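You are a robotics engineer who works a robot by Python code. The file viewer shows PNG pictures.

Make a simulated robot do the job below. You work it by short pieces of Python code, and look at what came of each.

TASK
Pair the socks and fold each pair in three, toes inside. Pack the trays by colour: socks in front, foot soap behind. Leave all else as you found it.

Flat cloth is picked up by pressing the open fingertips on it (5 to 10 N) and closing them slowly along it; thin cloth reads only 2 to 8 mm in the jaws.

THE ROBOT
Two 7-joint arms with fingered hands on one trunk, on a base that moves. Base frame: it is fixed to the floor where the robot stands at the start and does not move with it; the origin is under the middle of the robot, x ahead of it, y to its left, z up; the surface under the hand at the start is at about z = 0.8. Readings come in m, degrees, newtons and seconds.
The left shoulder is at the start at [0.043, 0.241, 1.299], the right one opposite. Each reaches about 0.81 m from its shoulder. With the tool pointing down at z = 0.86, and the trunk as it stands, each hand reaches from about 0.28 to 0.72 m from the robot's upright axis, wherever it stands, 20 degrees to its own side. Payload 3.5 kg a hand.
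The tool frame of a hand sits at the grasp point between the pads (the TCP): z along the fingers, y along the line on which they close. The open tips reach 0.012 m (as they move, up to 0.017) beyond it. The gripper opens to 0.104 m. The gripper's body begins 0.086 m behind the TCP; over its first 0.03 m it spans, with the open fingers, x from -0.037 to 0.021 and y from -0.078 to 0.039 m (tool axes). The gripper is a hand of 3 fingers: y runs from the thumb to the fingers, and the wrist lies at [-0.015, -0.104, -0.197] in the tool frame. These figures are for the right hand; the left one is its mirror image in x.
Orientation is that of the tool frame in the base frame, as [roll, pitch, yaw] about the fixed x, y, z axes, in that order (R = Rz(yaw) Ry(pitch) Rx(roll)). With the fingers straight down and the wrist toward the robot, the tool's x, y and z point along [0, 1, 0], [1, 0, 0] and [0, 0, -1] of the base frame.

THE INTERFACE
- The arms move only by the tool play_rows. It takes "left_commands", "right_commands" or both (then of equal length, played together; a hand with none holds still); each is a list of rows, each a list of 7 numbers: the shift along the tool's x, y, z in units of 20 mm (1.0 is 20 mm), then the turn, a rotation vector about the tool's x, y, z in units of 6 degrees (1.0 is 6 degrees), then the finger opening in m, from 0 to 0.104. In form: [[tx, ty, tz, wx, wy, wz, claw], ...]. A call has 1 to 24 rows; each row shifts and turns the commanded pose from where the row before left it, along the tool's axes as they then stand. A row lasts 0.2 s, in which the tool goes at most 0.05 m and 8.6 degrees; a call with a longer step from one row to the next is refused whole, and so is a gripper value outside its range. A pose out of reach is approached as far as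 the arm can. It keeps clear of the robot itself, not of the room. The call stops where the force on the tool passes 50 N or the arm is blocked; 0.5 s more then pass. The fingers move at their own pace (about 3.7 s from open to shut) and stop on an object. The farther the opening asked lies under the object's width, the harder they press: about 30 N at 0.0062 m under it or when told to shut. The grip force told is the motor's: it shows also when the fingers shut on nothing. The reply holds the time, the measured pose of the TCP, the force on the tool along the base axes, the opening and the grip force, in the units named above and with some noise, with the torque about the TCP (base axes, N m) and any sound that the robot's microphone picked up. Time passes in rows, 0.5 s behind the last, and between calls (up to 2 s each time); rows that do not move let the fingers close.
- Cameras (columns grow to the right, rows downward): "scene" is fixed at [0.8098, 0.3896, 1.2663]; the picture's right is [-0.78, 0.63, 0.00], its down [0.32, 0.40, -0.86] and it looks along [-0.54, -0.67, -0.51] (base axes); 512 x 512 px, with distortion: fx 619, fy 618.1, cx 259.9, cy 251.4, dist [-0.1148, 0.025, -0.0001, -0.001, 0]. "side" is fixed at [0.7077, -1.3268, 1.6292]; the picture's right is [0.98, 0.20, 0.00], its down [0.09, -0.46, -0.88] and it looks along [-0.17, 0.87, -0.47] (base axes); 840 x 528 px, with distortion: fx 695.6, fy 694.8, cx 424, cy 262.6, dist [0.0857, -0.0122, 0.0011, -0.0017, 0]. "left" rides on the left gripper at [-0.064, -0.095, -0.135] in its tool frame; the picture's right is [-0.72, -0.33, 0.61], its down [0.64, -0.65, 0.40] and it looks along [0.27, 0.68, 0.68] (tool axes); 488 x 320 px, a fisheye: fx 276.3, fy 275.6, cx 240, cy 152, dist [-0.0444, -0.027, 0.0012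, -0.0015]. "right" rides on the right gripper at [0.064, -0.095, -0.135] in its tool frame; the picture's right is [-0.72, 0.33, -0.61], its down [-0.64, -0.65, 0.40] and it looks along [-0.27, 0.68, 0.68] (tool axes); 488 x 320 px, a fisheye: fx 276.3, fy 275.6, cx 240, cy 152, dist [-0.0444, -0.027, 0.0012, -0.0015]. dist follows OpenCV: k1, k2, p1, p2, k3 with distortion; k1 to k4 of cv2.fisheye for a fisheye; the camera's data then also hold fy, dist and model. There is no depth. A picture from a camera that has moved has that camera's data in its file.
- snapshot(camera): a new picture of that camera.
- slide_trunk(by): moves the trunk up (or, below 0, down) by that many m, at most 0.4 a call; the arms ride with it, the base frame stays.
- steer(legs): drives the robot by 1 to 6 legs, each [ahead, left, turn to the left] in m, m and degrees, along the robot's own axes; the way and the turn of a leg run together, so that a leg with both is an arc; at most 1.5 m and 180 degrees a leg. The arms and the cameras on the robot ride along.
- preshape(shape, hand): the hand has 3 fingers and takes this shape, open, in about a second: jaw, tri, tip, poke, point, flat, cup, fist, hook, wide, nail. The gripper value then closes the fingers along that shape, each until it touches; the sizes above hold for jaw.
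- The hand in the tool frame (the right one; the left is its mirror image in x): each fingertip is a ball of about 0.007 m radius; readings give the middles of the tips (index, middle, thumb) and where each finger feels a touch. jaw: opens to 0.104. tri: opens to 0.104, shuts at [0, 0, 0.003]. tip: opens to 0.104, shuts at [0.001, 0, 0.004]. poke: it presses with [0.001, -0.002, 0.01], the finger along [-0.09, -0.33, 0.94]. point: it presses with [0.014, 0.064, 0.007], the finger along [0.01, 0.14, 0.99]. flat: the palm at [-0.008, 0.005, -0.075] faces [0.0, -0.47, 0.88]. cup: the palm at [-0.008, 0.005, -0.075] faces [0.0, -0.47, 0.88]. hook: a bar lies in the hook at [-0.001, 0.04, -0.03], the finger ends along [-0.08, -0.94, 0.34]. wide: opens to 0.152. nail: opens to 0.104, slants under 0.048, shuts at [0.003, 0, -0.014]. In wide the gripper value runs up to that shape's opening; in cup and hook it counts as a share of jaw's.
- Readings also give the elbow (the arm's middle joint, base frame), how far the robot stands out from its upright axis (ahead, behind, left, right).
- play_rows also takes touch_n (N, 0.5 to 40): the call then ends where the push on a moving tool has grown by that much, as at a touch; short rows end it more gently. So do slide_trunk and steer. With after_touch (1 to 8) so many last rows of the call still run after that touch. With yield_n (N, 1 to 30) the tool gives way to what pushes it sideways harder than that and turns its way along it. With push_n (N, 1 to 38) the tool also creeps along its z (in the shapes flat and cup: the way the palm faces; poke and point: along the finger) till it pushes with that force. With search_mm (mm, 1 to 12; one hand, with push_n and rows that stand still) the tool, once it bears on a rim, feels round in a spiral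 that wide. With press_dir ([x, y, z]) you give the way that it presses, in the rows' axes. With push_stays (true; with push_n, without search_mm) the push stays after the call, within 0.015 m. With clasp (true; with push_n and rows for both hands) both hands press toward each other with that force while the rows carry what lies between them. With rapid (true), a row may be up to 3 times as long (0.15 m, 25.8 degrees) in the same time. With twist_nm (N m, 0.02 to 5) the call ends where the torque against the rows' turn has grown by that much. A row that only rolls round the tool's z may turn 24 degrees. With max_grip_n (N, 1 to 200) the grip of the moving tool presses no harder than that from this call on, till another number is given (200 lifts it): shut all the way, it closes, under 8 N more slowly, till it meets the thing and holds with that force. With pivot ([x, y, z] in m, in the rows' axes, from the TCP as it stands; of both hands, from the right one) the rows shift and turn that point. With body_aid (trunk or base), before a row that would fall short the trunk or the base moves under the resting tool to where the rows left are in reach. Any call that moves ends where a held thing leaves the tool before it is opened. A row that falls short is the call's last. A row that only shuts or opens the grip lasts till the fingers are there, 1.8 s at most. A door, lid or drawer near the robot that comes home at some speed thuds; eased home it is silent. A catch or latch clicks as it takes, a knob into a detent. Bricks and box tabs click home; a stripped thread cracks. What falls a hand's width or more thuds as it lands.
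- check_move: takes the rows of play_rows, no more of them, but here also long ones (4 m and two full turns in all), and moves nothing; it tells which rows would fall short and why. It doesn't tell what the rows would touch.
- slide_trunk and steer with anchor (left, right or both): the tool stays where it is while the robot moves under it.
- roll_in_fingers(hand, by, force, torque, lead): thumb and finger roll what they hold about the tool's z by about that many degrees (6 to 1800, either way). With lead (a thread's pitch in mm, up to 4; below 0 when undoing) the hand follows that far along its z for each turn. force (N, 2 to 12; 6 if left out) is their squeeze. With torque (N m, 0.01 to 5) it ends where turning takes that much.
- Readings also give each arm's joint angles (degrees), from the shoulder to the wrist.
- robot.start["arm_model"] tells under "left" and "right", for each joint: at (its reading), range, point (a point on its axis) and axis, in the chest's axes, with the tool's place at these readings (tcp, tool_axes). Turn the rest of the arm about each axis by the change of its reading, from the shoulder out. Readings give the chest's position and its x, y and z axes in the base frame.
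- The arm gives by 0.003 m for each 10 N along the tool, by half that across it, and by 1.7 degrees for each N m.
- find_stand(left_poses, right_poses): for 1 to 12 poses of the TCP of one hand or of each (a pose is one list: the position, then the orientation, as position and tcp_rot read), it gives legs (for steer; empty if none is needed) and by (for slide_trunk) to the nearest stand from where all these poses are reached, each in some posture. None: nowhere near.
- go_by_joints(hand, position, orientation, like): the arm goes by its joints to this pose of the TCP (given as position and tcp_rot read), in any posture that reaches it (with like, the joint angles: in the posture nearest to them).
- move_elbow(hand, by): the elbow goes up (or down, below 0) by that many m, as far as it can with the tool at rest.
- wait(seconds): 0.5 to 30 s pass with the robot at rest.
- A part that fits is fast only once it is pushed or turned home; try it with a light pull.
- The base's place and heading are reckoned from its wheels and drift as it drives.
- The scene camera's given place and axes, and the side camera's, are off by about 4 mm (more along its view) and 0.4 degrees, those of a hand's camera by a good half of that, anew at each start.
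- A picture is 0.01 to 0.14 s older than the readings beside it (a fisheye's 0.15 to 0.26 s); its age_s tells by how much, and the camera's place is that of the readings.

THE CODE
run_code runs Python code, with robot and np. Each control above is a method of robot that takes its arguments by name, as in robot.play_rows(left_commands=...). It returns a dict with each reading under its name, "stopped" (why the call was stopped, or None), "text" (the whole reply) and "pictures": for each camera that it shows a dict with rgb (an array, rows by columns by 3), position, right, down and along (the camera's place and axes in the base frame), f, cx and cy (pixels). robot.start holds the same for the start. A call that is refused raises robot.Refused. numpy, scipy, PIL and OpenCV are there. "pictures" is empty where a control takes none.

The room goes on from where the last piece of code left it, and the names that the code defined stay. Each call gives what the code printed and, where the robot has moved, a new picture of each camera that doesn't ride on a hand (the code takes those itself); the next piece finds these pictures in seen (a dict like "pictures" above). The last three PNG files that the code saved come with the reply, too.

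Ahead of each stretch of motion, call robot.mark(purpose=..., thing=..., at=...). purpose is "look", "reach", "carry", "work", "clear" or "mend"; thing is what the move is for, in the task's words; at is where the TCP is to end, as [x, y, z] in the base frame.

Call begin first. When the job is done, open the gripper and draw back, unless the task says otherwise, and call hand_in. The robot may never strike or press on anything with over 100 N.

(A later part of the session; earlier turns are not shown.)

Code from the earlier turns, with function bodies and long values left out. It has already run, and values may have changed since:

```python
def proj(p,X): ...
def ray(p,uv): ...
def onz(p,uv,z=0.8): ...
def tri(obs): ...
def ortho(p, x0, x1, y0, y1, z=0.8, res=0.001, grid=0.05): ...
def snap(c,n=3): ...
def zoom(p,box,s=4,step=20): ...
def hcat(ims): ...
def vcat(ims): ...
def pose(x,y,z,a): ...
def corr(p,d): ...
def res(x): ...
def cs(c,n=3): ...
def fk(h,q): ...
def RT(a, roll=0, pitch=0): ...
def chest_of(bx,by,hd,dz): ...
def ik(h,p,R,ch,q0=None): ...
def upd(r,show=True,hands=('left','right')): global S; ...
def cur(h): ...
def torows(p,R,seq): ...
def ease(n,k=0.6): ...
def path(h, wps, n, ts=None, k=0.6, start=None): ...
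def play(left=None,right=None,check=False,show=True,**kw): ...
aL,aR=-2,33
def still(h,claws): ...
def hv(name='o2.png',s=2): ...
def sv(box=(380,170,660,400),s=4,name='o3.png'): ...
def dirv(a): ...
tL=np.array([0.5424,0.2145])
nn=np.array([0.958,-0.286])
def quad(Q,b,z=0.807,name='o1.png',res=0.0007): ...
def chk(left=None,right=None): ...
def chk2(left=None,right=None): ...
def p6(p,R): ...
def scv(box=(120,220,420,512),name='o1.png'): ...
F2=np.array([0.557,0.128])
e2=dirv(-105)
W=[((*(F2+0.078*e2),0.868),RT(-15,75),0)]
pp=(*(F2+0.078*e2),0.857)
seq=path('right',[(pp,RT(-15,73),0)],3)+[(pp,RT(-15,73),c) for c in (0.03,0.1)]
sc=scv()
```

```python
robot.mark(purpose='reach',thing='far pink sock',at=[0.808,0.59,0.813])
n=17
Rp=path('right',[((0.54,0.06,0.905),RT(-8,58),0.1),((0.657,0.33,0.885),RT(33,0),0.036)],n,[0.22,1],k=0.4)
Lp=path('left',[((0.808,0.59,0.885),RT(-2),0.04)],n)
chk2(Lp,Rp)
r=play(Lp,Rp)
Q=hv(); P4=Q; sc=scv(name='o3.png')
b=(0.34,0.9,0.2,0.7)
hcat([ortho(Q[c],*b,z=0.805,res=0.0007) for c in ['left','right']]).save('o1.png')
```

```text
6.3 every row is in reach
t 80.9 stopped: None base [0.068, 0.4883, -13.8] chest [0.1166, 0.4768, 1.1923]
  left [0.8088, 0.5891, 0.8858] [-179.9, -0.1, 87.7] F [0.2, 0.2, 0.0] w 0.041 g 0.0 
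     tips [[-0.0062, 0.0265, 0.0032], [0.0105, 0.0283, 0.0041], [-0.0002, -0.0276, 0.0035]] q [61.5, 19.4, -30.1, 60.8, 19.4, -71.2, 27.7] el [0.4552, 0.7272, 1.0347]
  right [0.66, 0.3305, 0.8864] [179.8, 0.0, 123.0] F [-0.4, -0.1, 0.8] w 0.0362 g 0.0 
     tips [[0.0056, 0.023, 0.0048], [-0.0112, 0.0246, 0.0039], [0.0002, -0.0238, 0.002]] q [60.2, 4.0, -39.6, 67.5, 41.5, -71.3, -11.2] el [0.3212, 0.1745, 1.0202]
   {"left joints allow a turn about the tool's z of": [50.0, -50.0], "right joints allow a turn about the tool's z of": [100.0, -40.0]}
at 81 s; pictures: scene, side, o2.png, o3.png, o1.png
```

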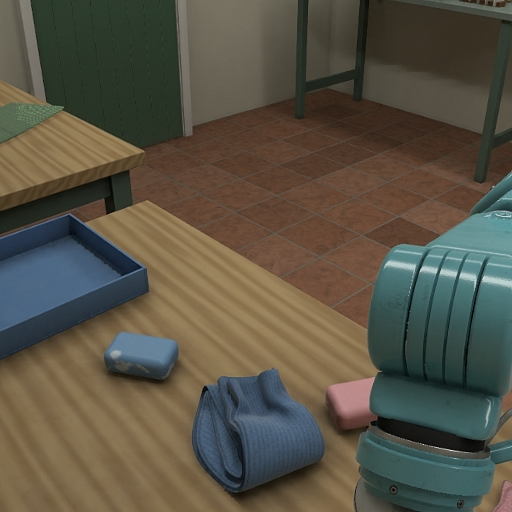

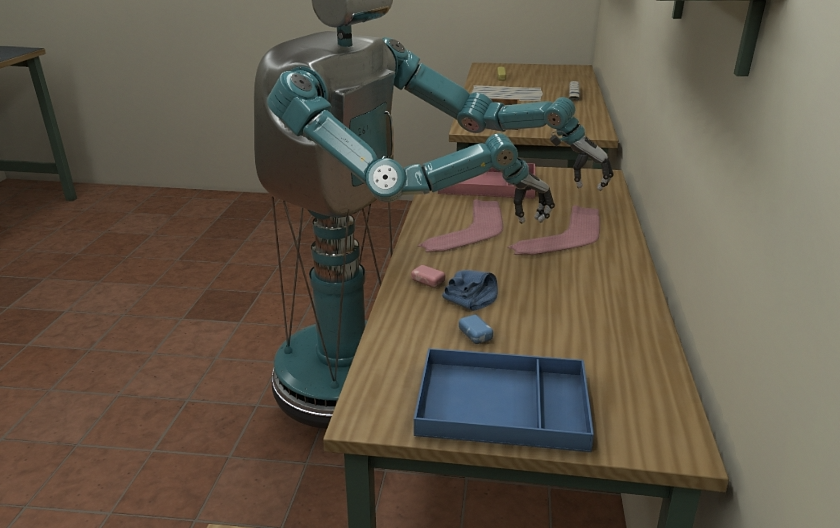

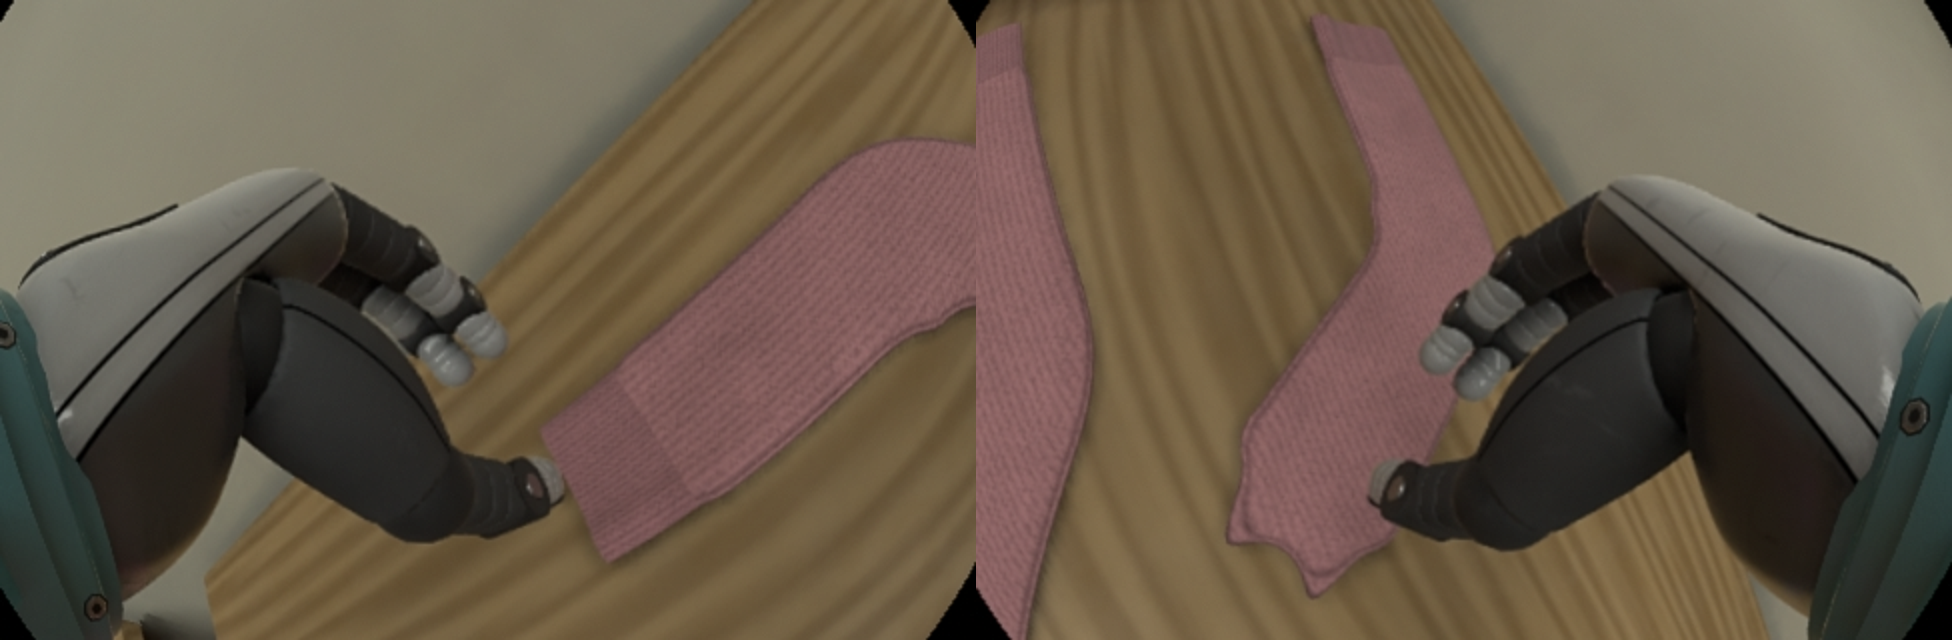

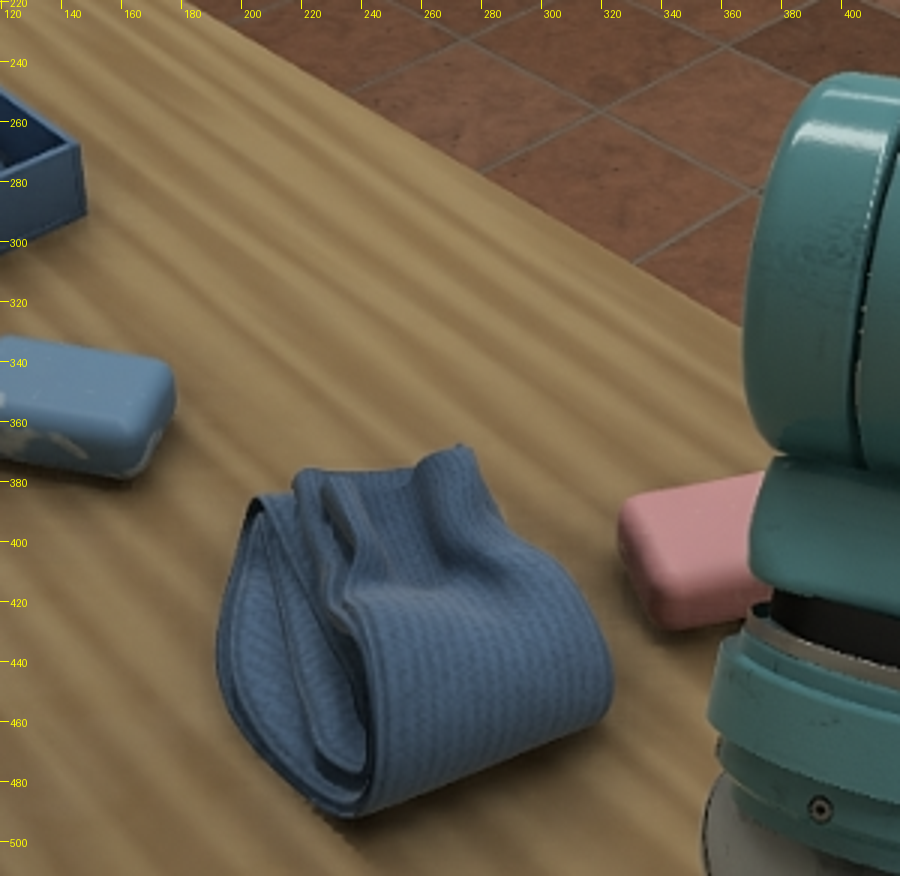

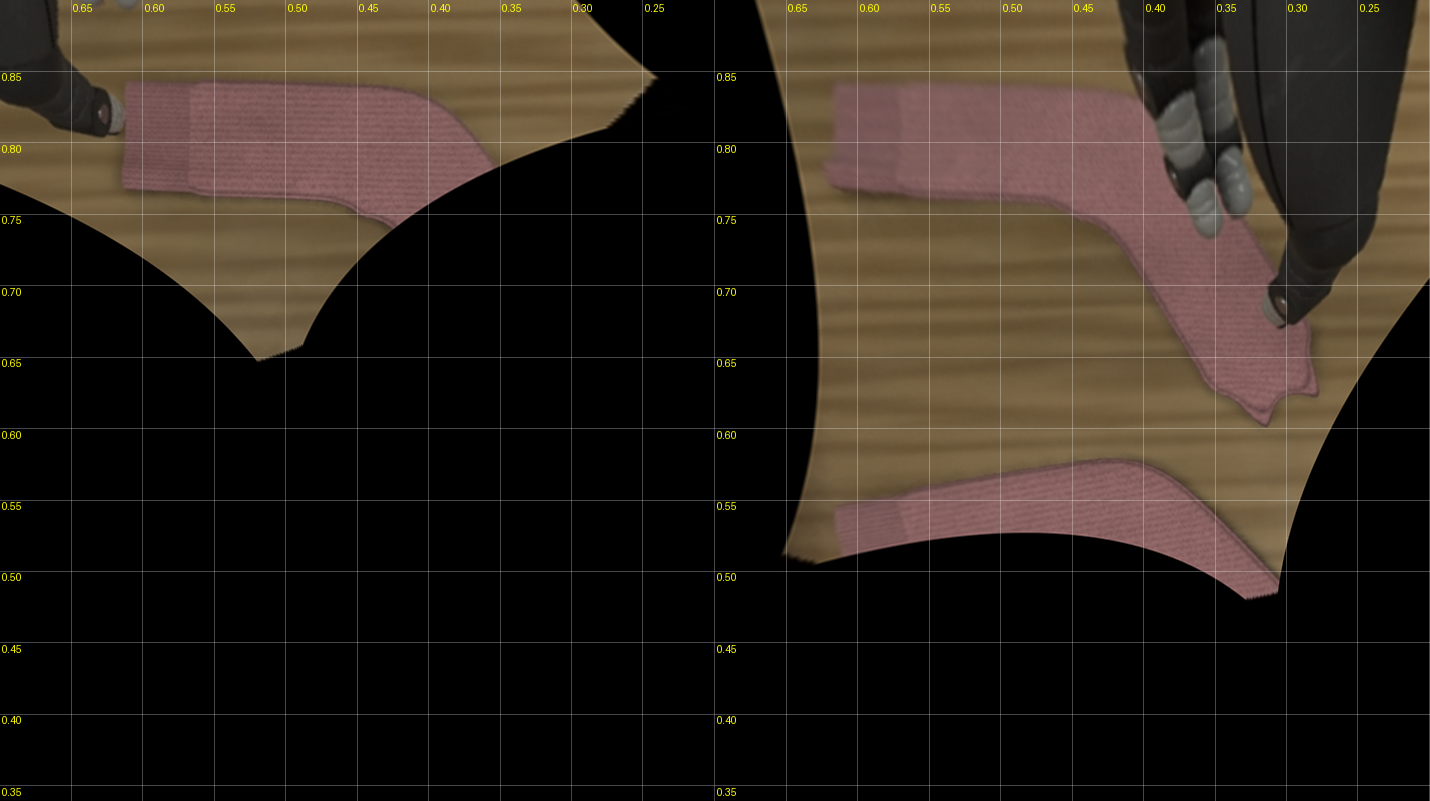

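```python
dP=np.array([-0.0255,0.365])
gL2=np.array([0.8045,0.584]); gR2=np.array([0.654,0.3225])
robot.mark(purpose='reach',thing='far pink sock',at=[*gL2,0.813])
r=play(path('left',[((*gL2,0.821),RT(aL),0.04)],5),path('right',[((*gR2,0.821),RT(aR),0.036)],5),show=False)
r=play(still('left',[0.04]*5),still('right',[0.036]*5),push_n=7)
r=play(still('left',[0.034,0.028,0.022,0.016,0,0]),still('right',[0.031,0.026,0.021,0.016,0,0]),push_n=7,max_grip_n=15)
Q=hv(); ps=sv((400,140,640,330),5)
```

```text
t 84.6 stopped: None base [0.0681, 0.4883, -13.8] chest [0.1155, 0.4765, 1.1918]
  left [0.8054, 0.5862, 0.8143] [179.6, 0.2, 88.3] F [0.3, -0.1, 7.7] w 0.04 g 0.0 
     tips [[-0.0062, 0.0265, 0.0032], [0.011, 0.0268, 0.0033], [-0.0002, -0.0276, 0.0035]] q [57.3, 16.6, -30.8, 52.5, 16.1, -59.7, 29.3] el [0.4466, 0.7144, 1.0173]
  right [0.6525, 0.3239, 0.812] [179.4, -0.2, 123.0] F [1.6, 0.5, 5.3] w 0.032 g 5.2 
     tips [[0.005, 0.0186, 0.0034], [-0.0115, 0.0221, 0.0014], [0.0008, -0.0148, 0.001]] q [54.4, 4.0, -40.4, 61.5, 40.9, -61.2, -16.6] el [0.3044, 0.1802, 0.9963]
   {'left_mean force': [0.34, 0.01, 2.54], 'right_mean force': [-0.05, 0.18, 3.71], "left joints allow a turn about the tool's z of": [40.0, -40.0], "right joints allow a turn about the tool's z of": [100.0, -30.0]}
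t 87.4 stopped: None base [0.068, 0.4883, -13.8] chest [0.1152, 0.4763, 1.1918]
  left [0.8047, 0.5842, 0.8115] [179.3, 0.3, 88.3] F [-0.9, -0.9, 6.8] w 0.0109 g 14.8 
     tips [[-0.0048, 0.0102, 0.002], [0.0113, 0.0092, 0.0022], [-0.0006, -0.0054, 0.0002]] q [57.2, 16.4, -30.8, 52.1, 16.0, -59.2, 29.4] el [0.4436, 0.7135, 1.0144]
  right [0.6525, 0.3236, 0.812] [179.3, 0.0, 123.0] F [0.3, 0.7, 8.6] w 0.0093 g 15.9 
     tips [[0.0054, 0.0087, 0.0028], [-0.0113, 0.0103, 0.0016], [0.0004, -0.0047, 0.0004]] q [54.3, 4.0, -40.3, 61.5, 40.9, -61.1, -16.7] el [0.3016, 0.1786, 0.9992]
   {'left_mean force': [0.35, -0.24, 6.08], 'right_mean force': [1.01, 0.58, 6.84], "left joints allow a turn about the tool's z of": [40.0, -40.0], "right joints allow a turn about the tool's z of": [100.0, -30.0]}
at 88 s; pictures: scene, side, o2.png, o3.png
```

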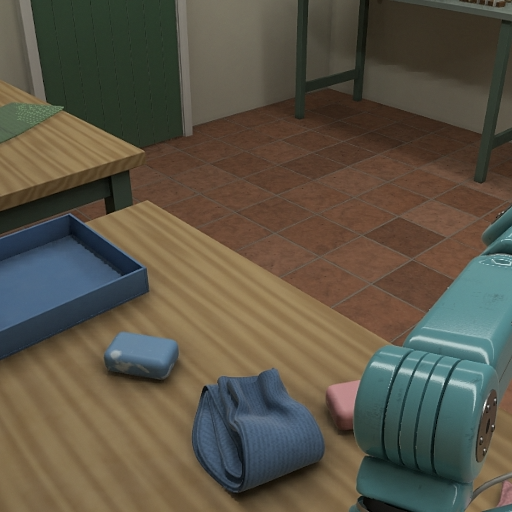

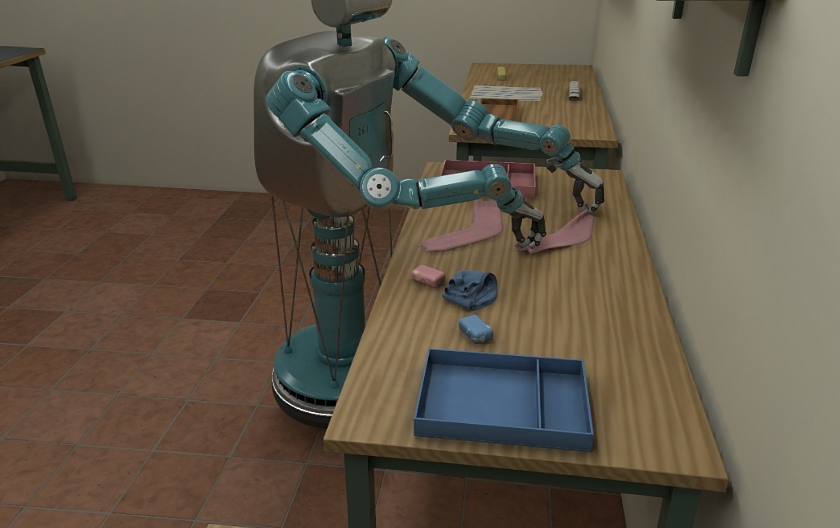

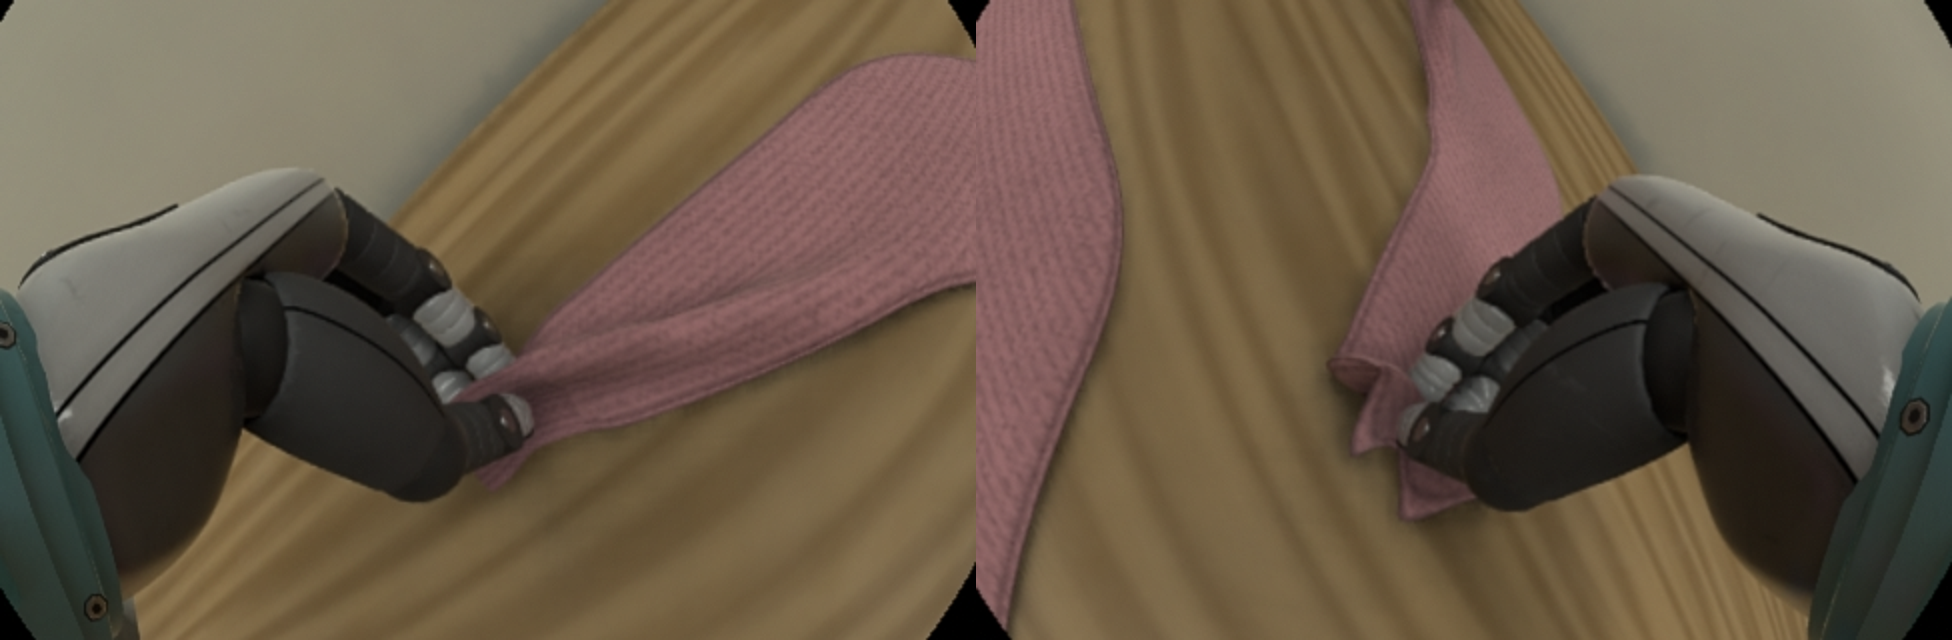

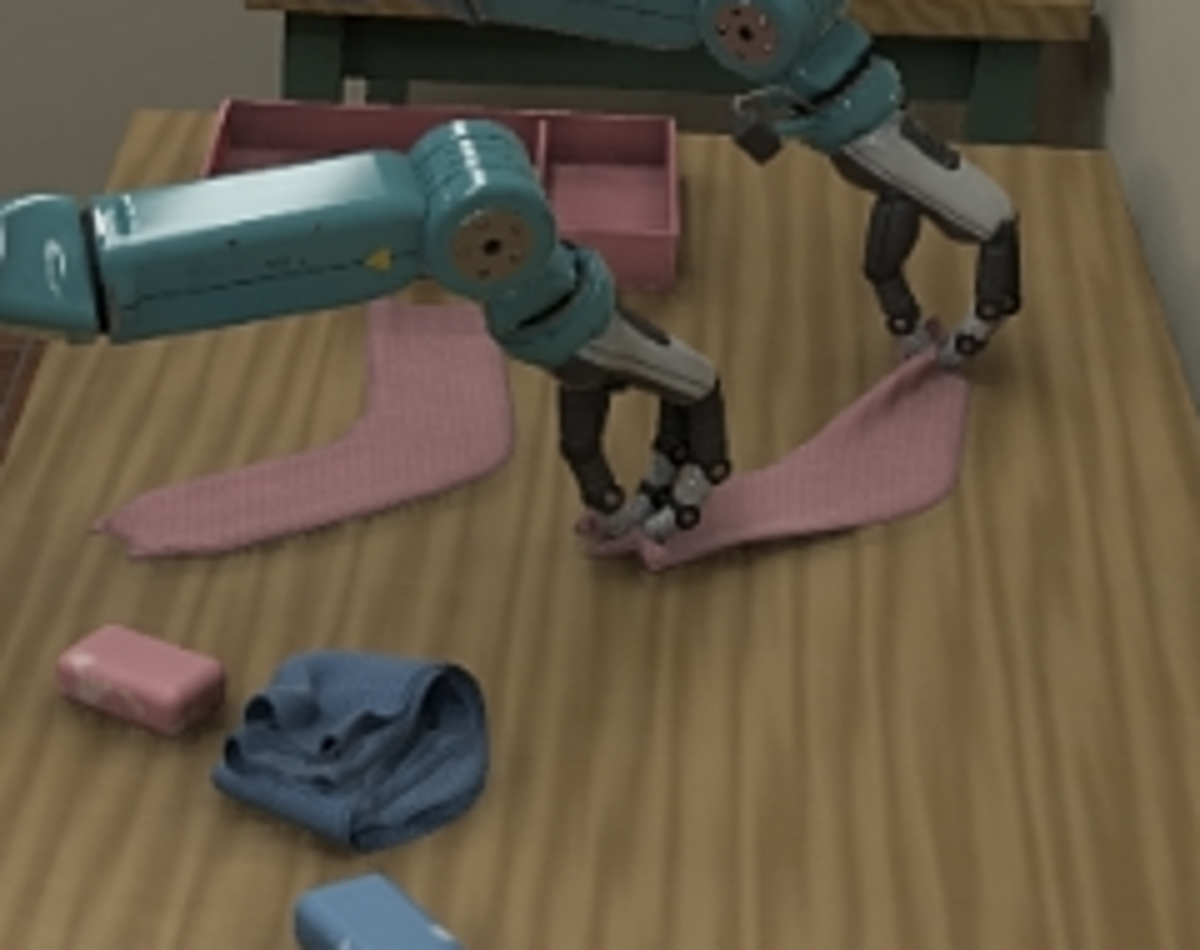

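```python
tL2=tL+dP+[0,0.001]; tR2=np.array([0.431,0.309])
robot.mark(purpose='carry',thing='far pink sock',at=[*tL2,0.82])
arc=[(0.12,0.918),(0.08,0.90),(0.033,0.868),(0.006,0.84),(0,0.823)]
ts=[0.28,0.58,0.68,0.82,0.93,1]
Lp=path('left',[((0.785,0.58,0.905),RT(0),0)]+[((*(tL2+o*nn),z),RT(9),0) for o,z in arc],24,ts,k=0.4)
Rp=path('right',[((0.652,0.328,0.905),RT(35),0)]+[((*(tR2+o*nn),z),RT(44),0) for o,z in arc],24,ts,k=0.4)
rc=play(Lp,Rp,check=True)
if 'every row' in rc['text']:
    r=play(Lp,Rp)
    Q=hv(); ps=sv((380,140,620,330),5)
    b=(0.34,0.66,0.2,0.68)
    hcat([ortho(Q[c],*b,z=0.807,res=0.0007) for c in ['left','right']]).save('o1.png')
```

```text
left_commands max step 0.032745756399130715 1.4982638888888993
right_commands max step 0.0262771793801353 1.4982638888888908
every row is in reach
left fingertips at the last pose, as now bent (base frame): [[0.528, 0.577, 0.817], [0.524, 0.593, 0.818], [0.512, 0.579, 0.821]]
right fingertips at the last pose, as now bent (base frame): [[0.432, 0.319, 0.817], [0.444, 0.307, 0.818], [0.425, 0.306, 0.819]]
t 92.9 stopped: None base [0.068, 0.4883, -13.8] chest [0.1163, 0.477, 1.1918]
  left [0.5172, 0.5811, 0.8201] [-179.3, -0.4, 99.2] F [-0.1, -0.4, 1.0] w 0.0063 g 14.6 
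     tips [[-0.0053, 0.0093, 0.0034], [0.0102, 0.007, 0.0017], [-0.0011, -0.0052, 0.0012]] q [18.3, 29.1, -37.4, 128.5, -3.4, -102.0, 63.6] el [0.2965, 0.8175, 0.9244]
  right [0.4282, 0.309, 0.8195] [-179.0, -0.4, 133.9] F [-1.0, -0.1, -0.1] w 0.0078 g 15.3 
     tips [[0.0054, 0.0087, 0.0028], [-0.0115, 0.0082, 0.0026], [0.0004, -0.0047, 0.0004]] q [24.8, 29.8, -38.0, 120.9, 41.7, -76.1, -7.4] el [0.1405, 0.0836, 0.9342]
   {"left joints allow a turn about the tool's z of": [270.0, -40.0], "right joints allow a turn about the tool's z of": [90.0, -200.0]}
at 93 s; pictures: scene, side, o2.png, o3.png, o1.png
```

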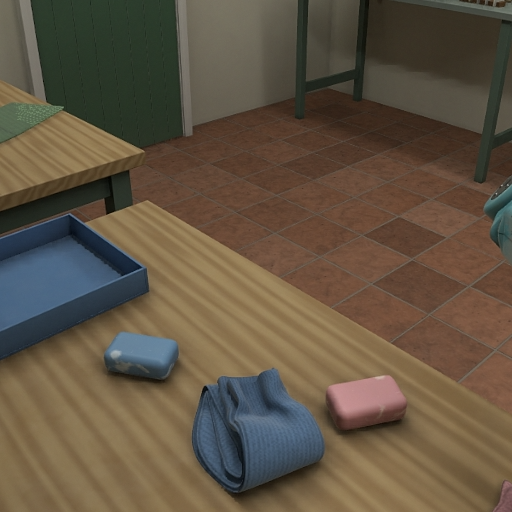

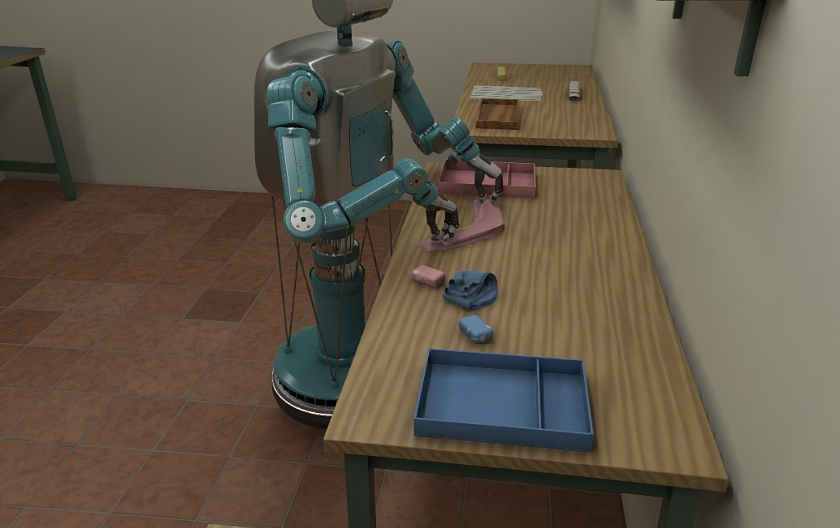

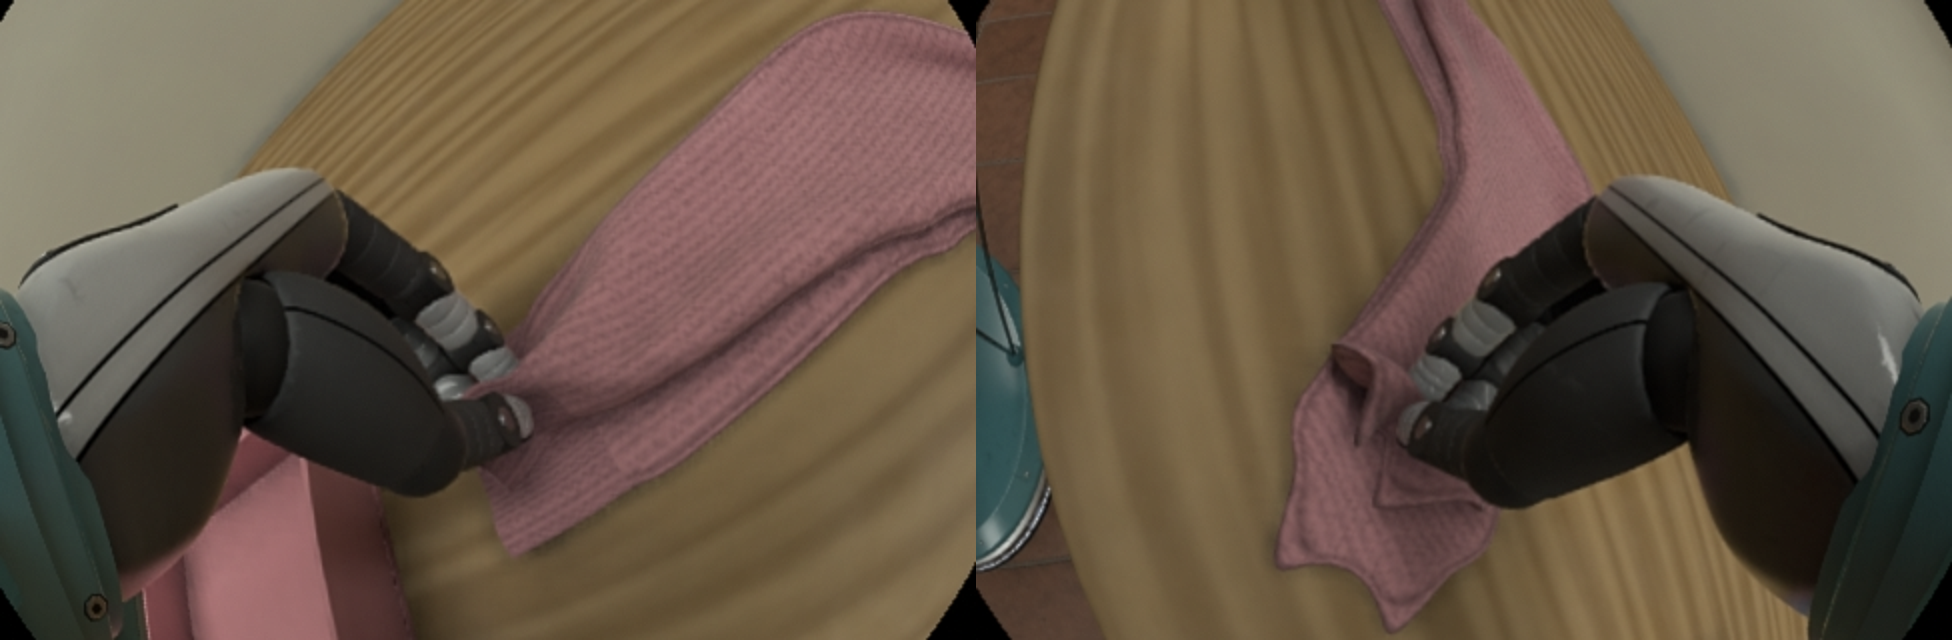

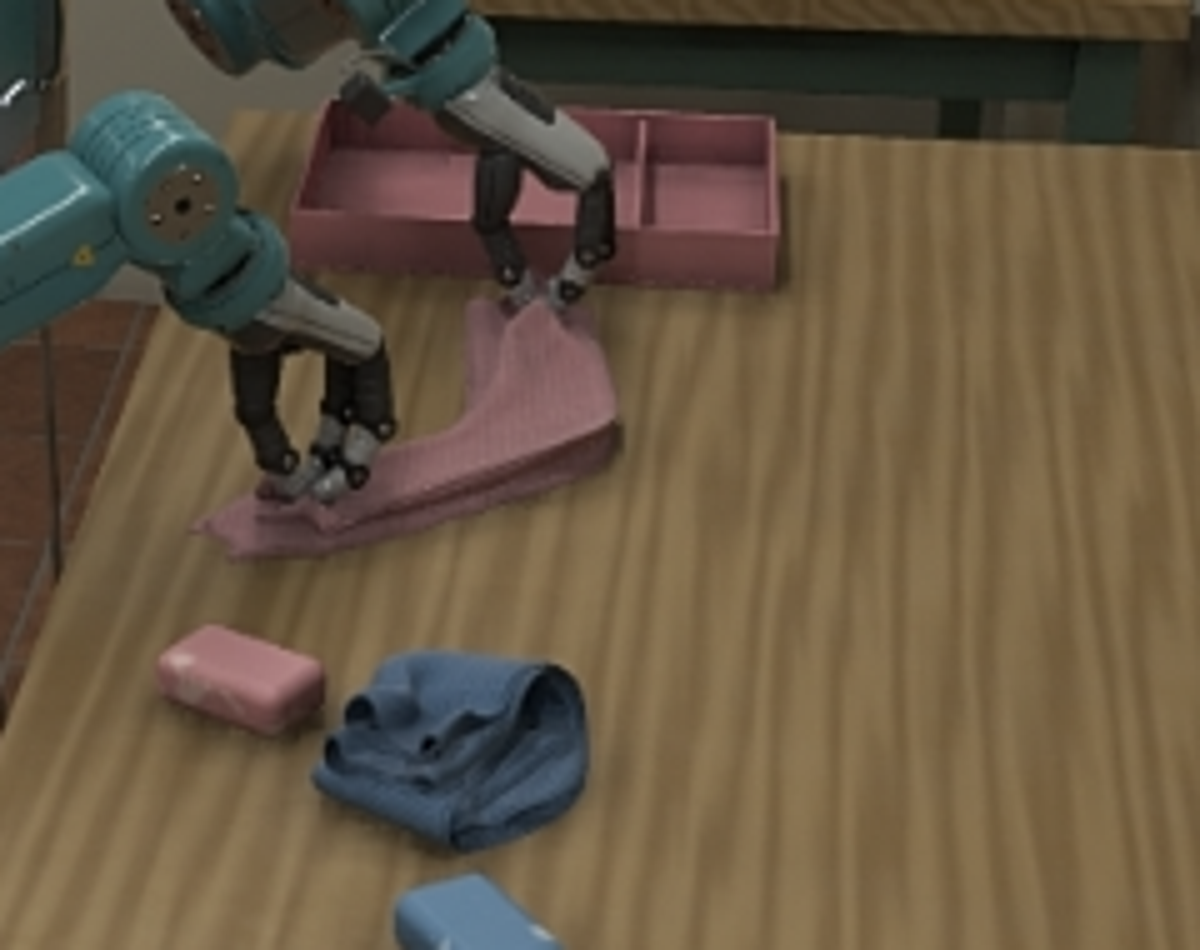

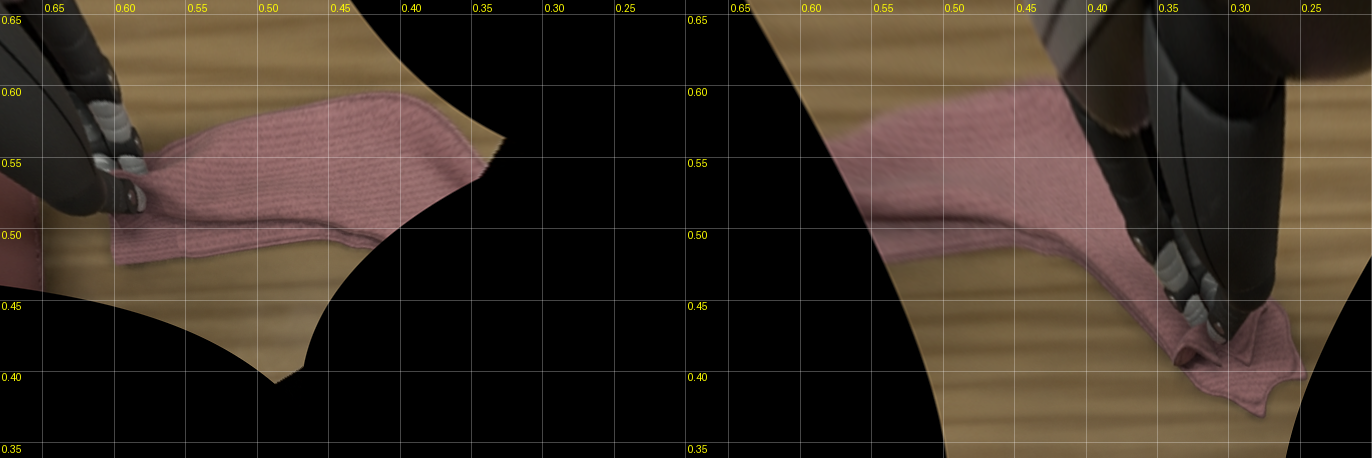

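```python
robot.mark(purpose='clear',thing='pink socks',at=[*tL2,0.818])
pL=cur('left')[0]; pR=cur('right')[0]
Lp=path('left',[((*pL[:2],0.818),RT(9),0.012),((*pL[:2],0.818),RT(9),0.048)],9,[0.22,1],k=0)
Rp=path('right',[((*pR[:2],0.817),RT(44),0.012),((*pR[:2],0.817),RT(44),0.017),((*(pR[:2]-0.014*dirv(44)),0.817),RT(44),0.04)],9,[0.22,0.35,1],k=0)
r=play(Lp,Rp,push_n=2)
Q=hv(); ps=sv((380,140,620,330),5)
hcat([ortho(Q[c],*b,z=0.807,res=0.0007) for c in ['left','right']]).save('o1.png')
```

```text
t 95.7 stopped: None base [0.068, 0.4883, -13.8] chest [0.1159, 0.4771, 1.1918]
  left [0.5192, 0.5821, 0.8153] [179.8, -0.2, 99.0] F [-0.7, -0.2, 1.6] w 0.0511 g 0.1 
     tips [[-0.006, 0.0357, 0.0039], [0.0103, 0.0358, 0.0038], [-0.0006, -0.0312, 0.0028]] q [17.2, 29.4, -38.0, 128.0, -5.1, -100.0, 64.5] el [0.2912, 0.8149, 0.9232]
  right [0.4177, 0.2986, 0.8163] [179.7, 0.0, 134.0] F [0.0, 0.2, 2.4] w 0.0447 g 0.2 
     tips [[0.0063, 0.0308, 0.0036], [-0.0112, 0.0305, 0.0037], [-0.0007, -0.0292, 0.003]] q [21.8, 32.6, -36.6, 122.7, 42.3, -73.0, -8.6] el [0.1235, 0.0726, 0.9395]
   {"left joints allow a turn about the tool's z of": [270.0, -40.0], "right joints allow a turn about the tool's z of": [90.0, -200.0]}
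at 96 s; pictures: scene, side, o2.png, o3.png, o1.png
```

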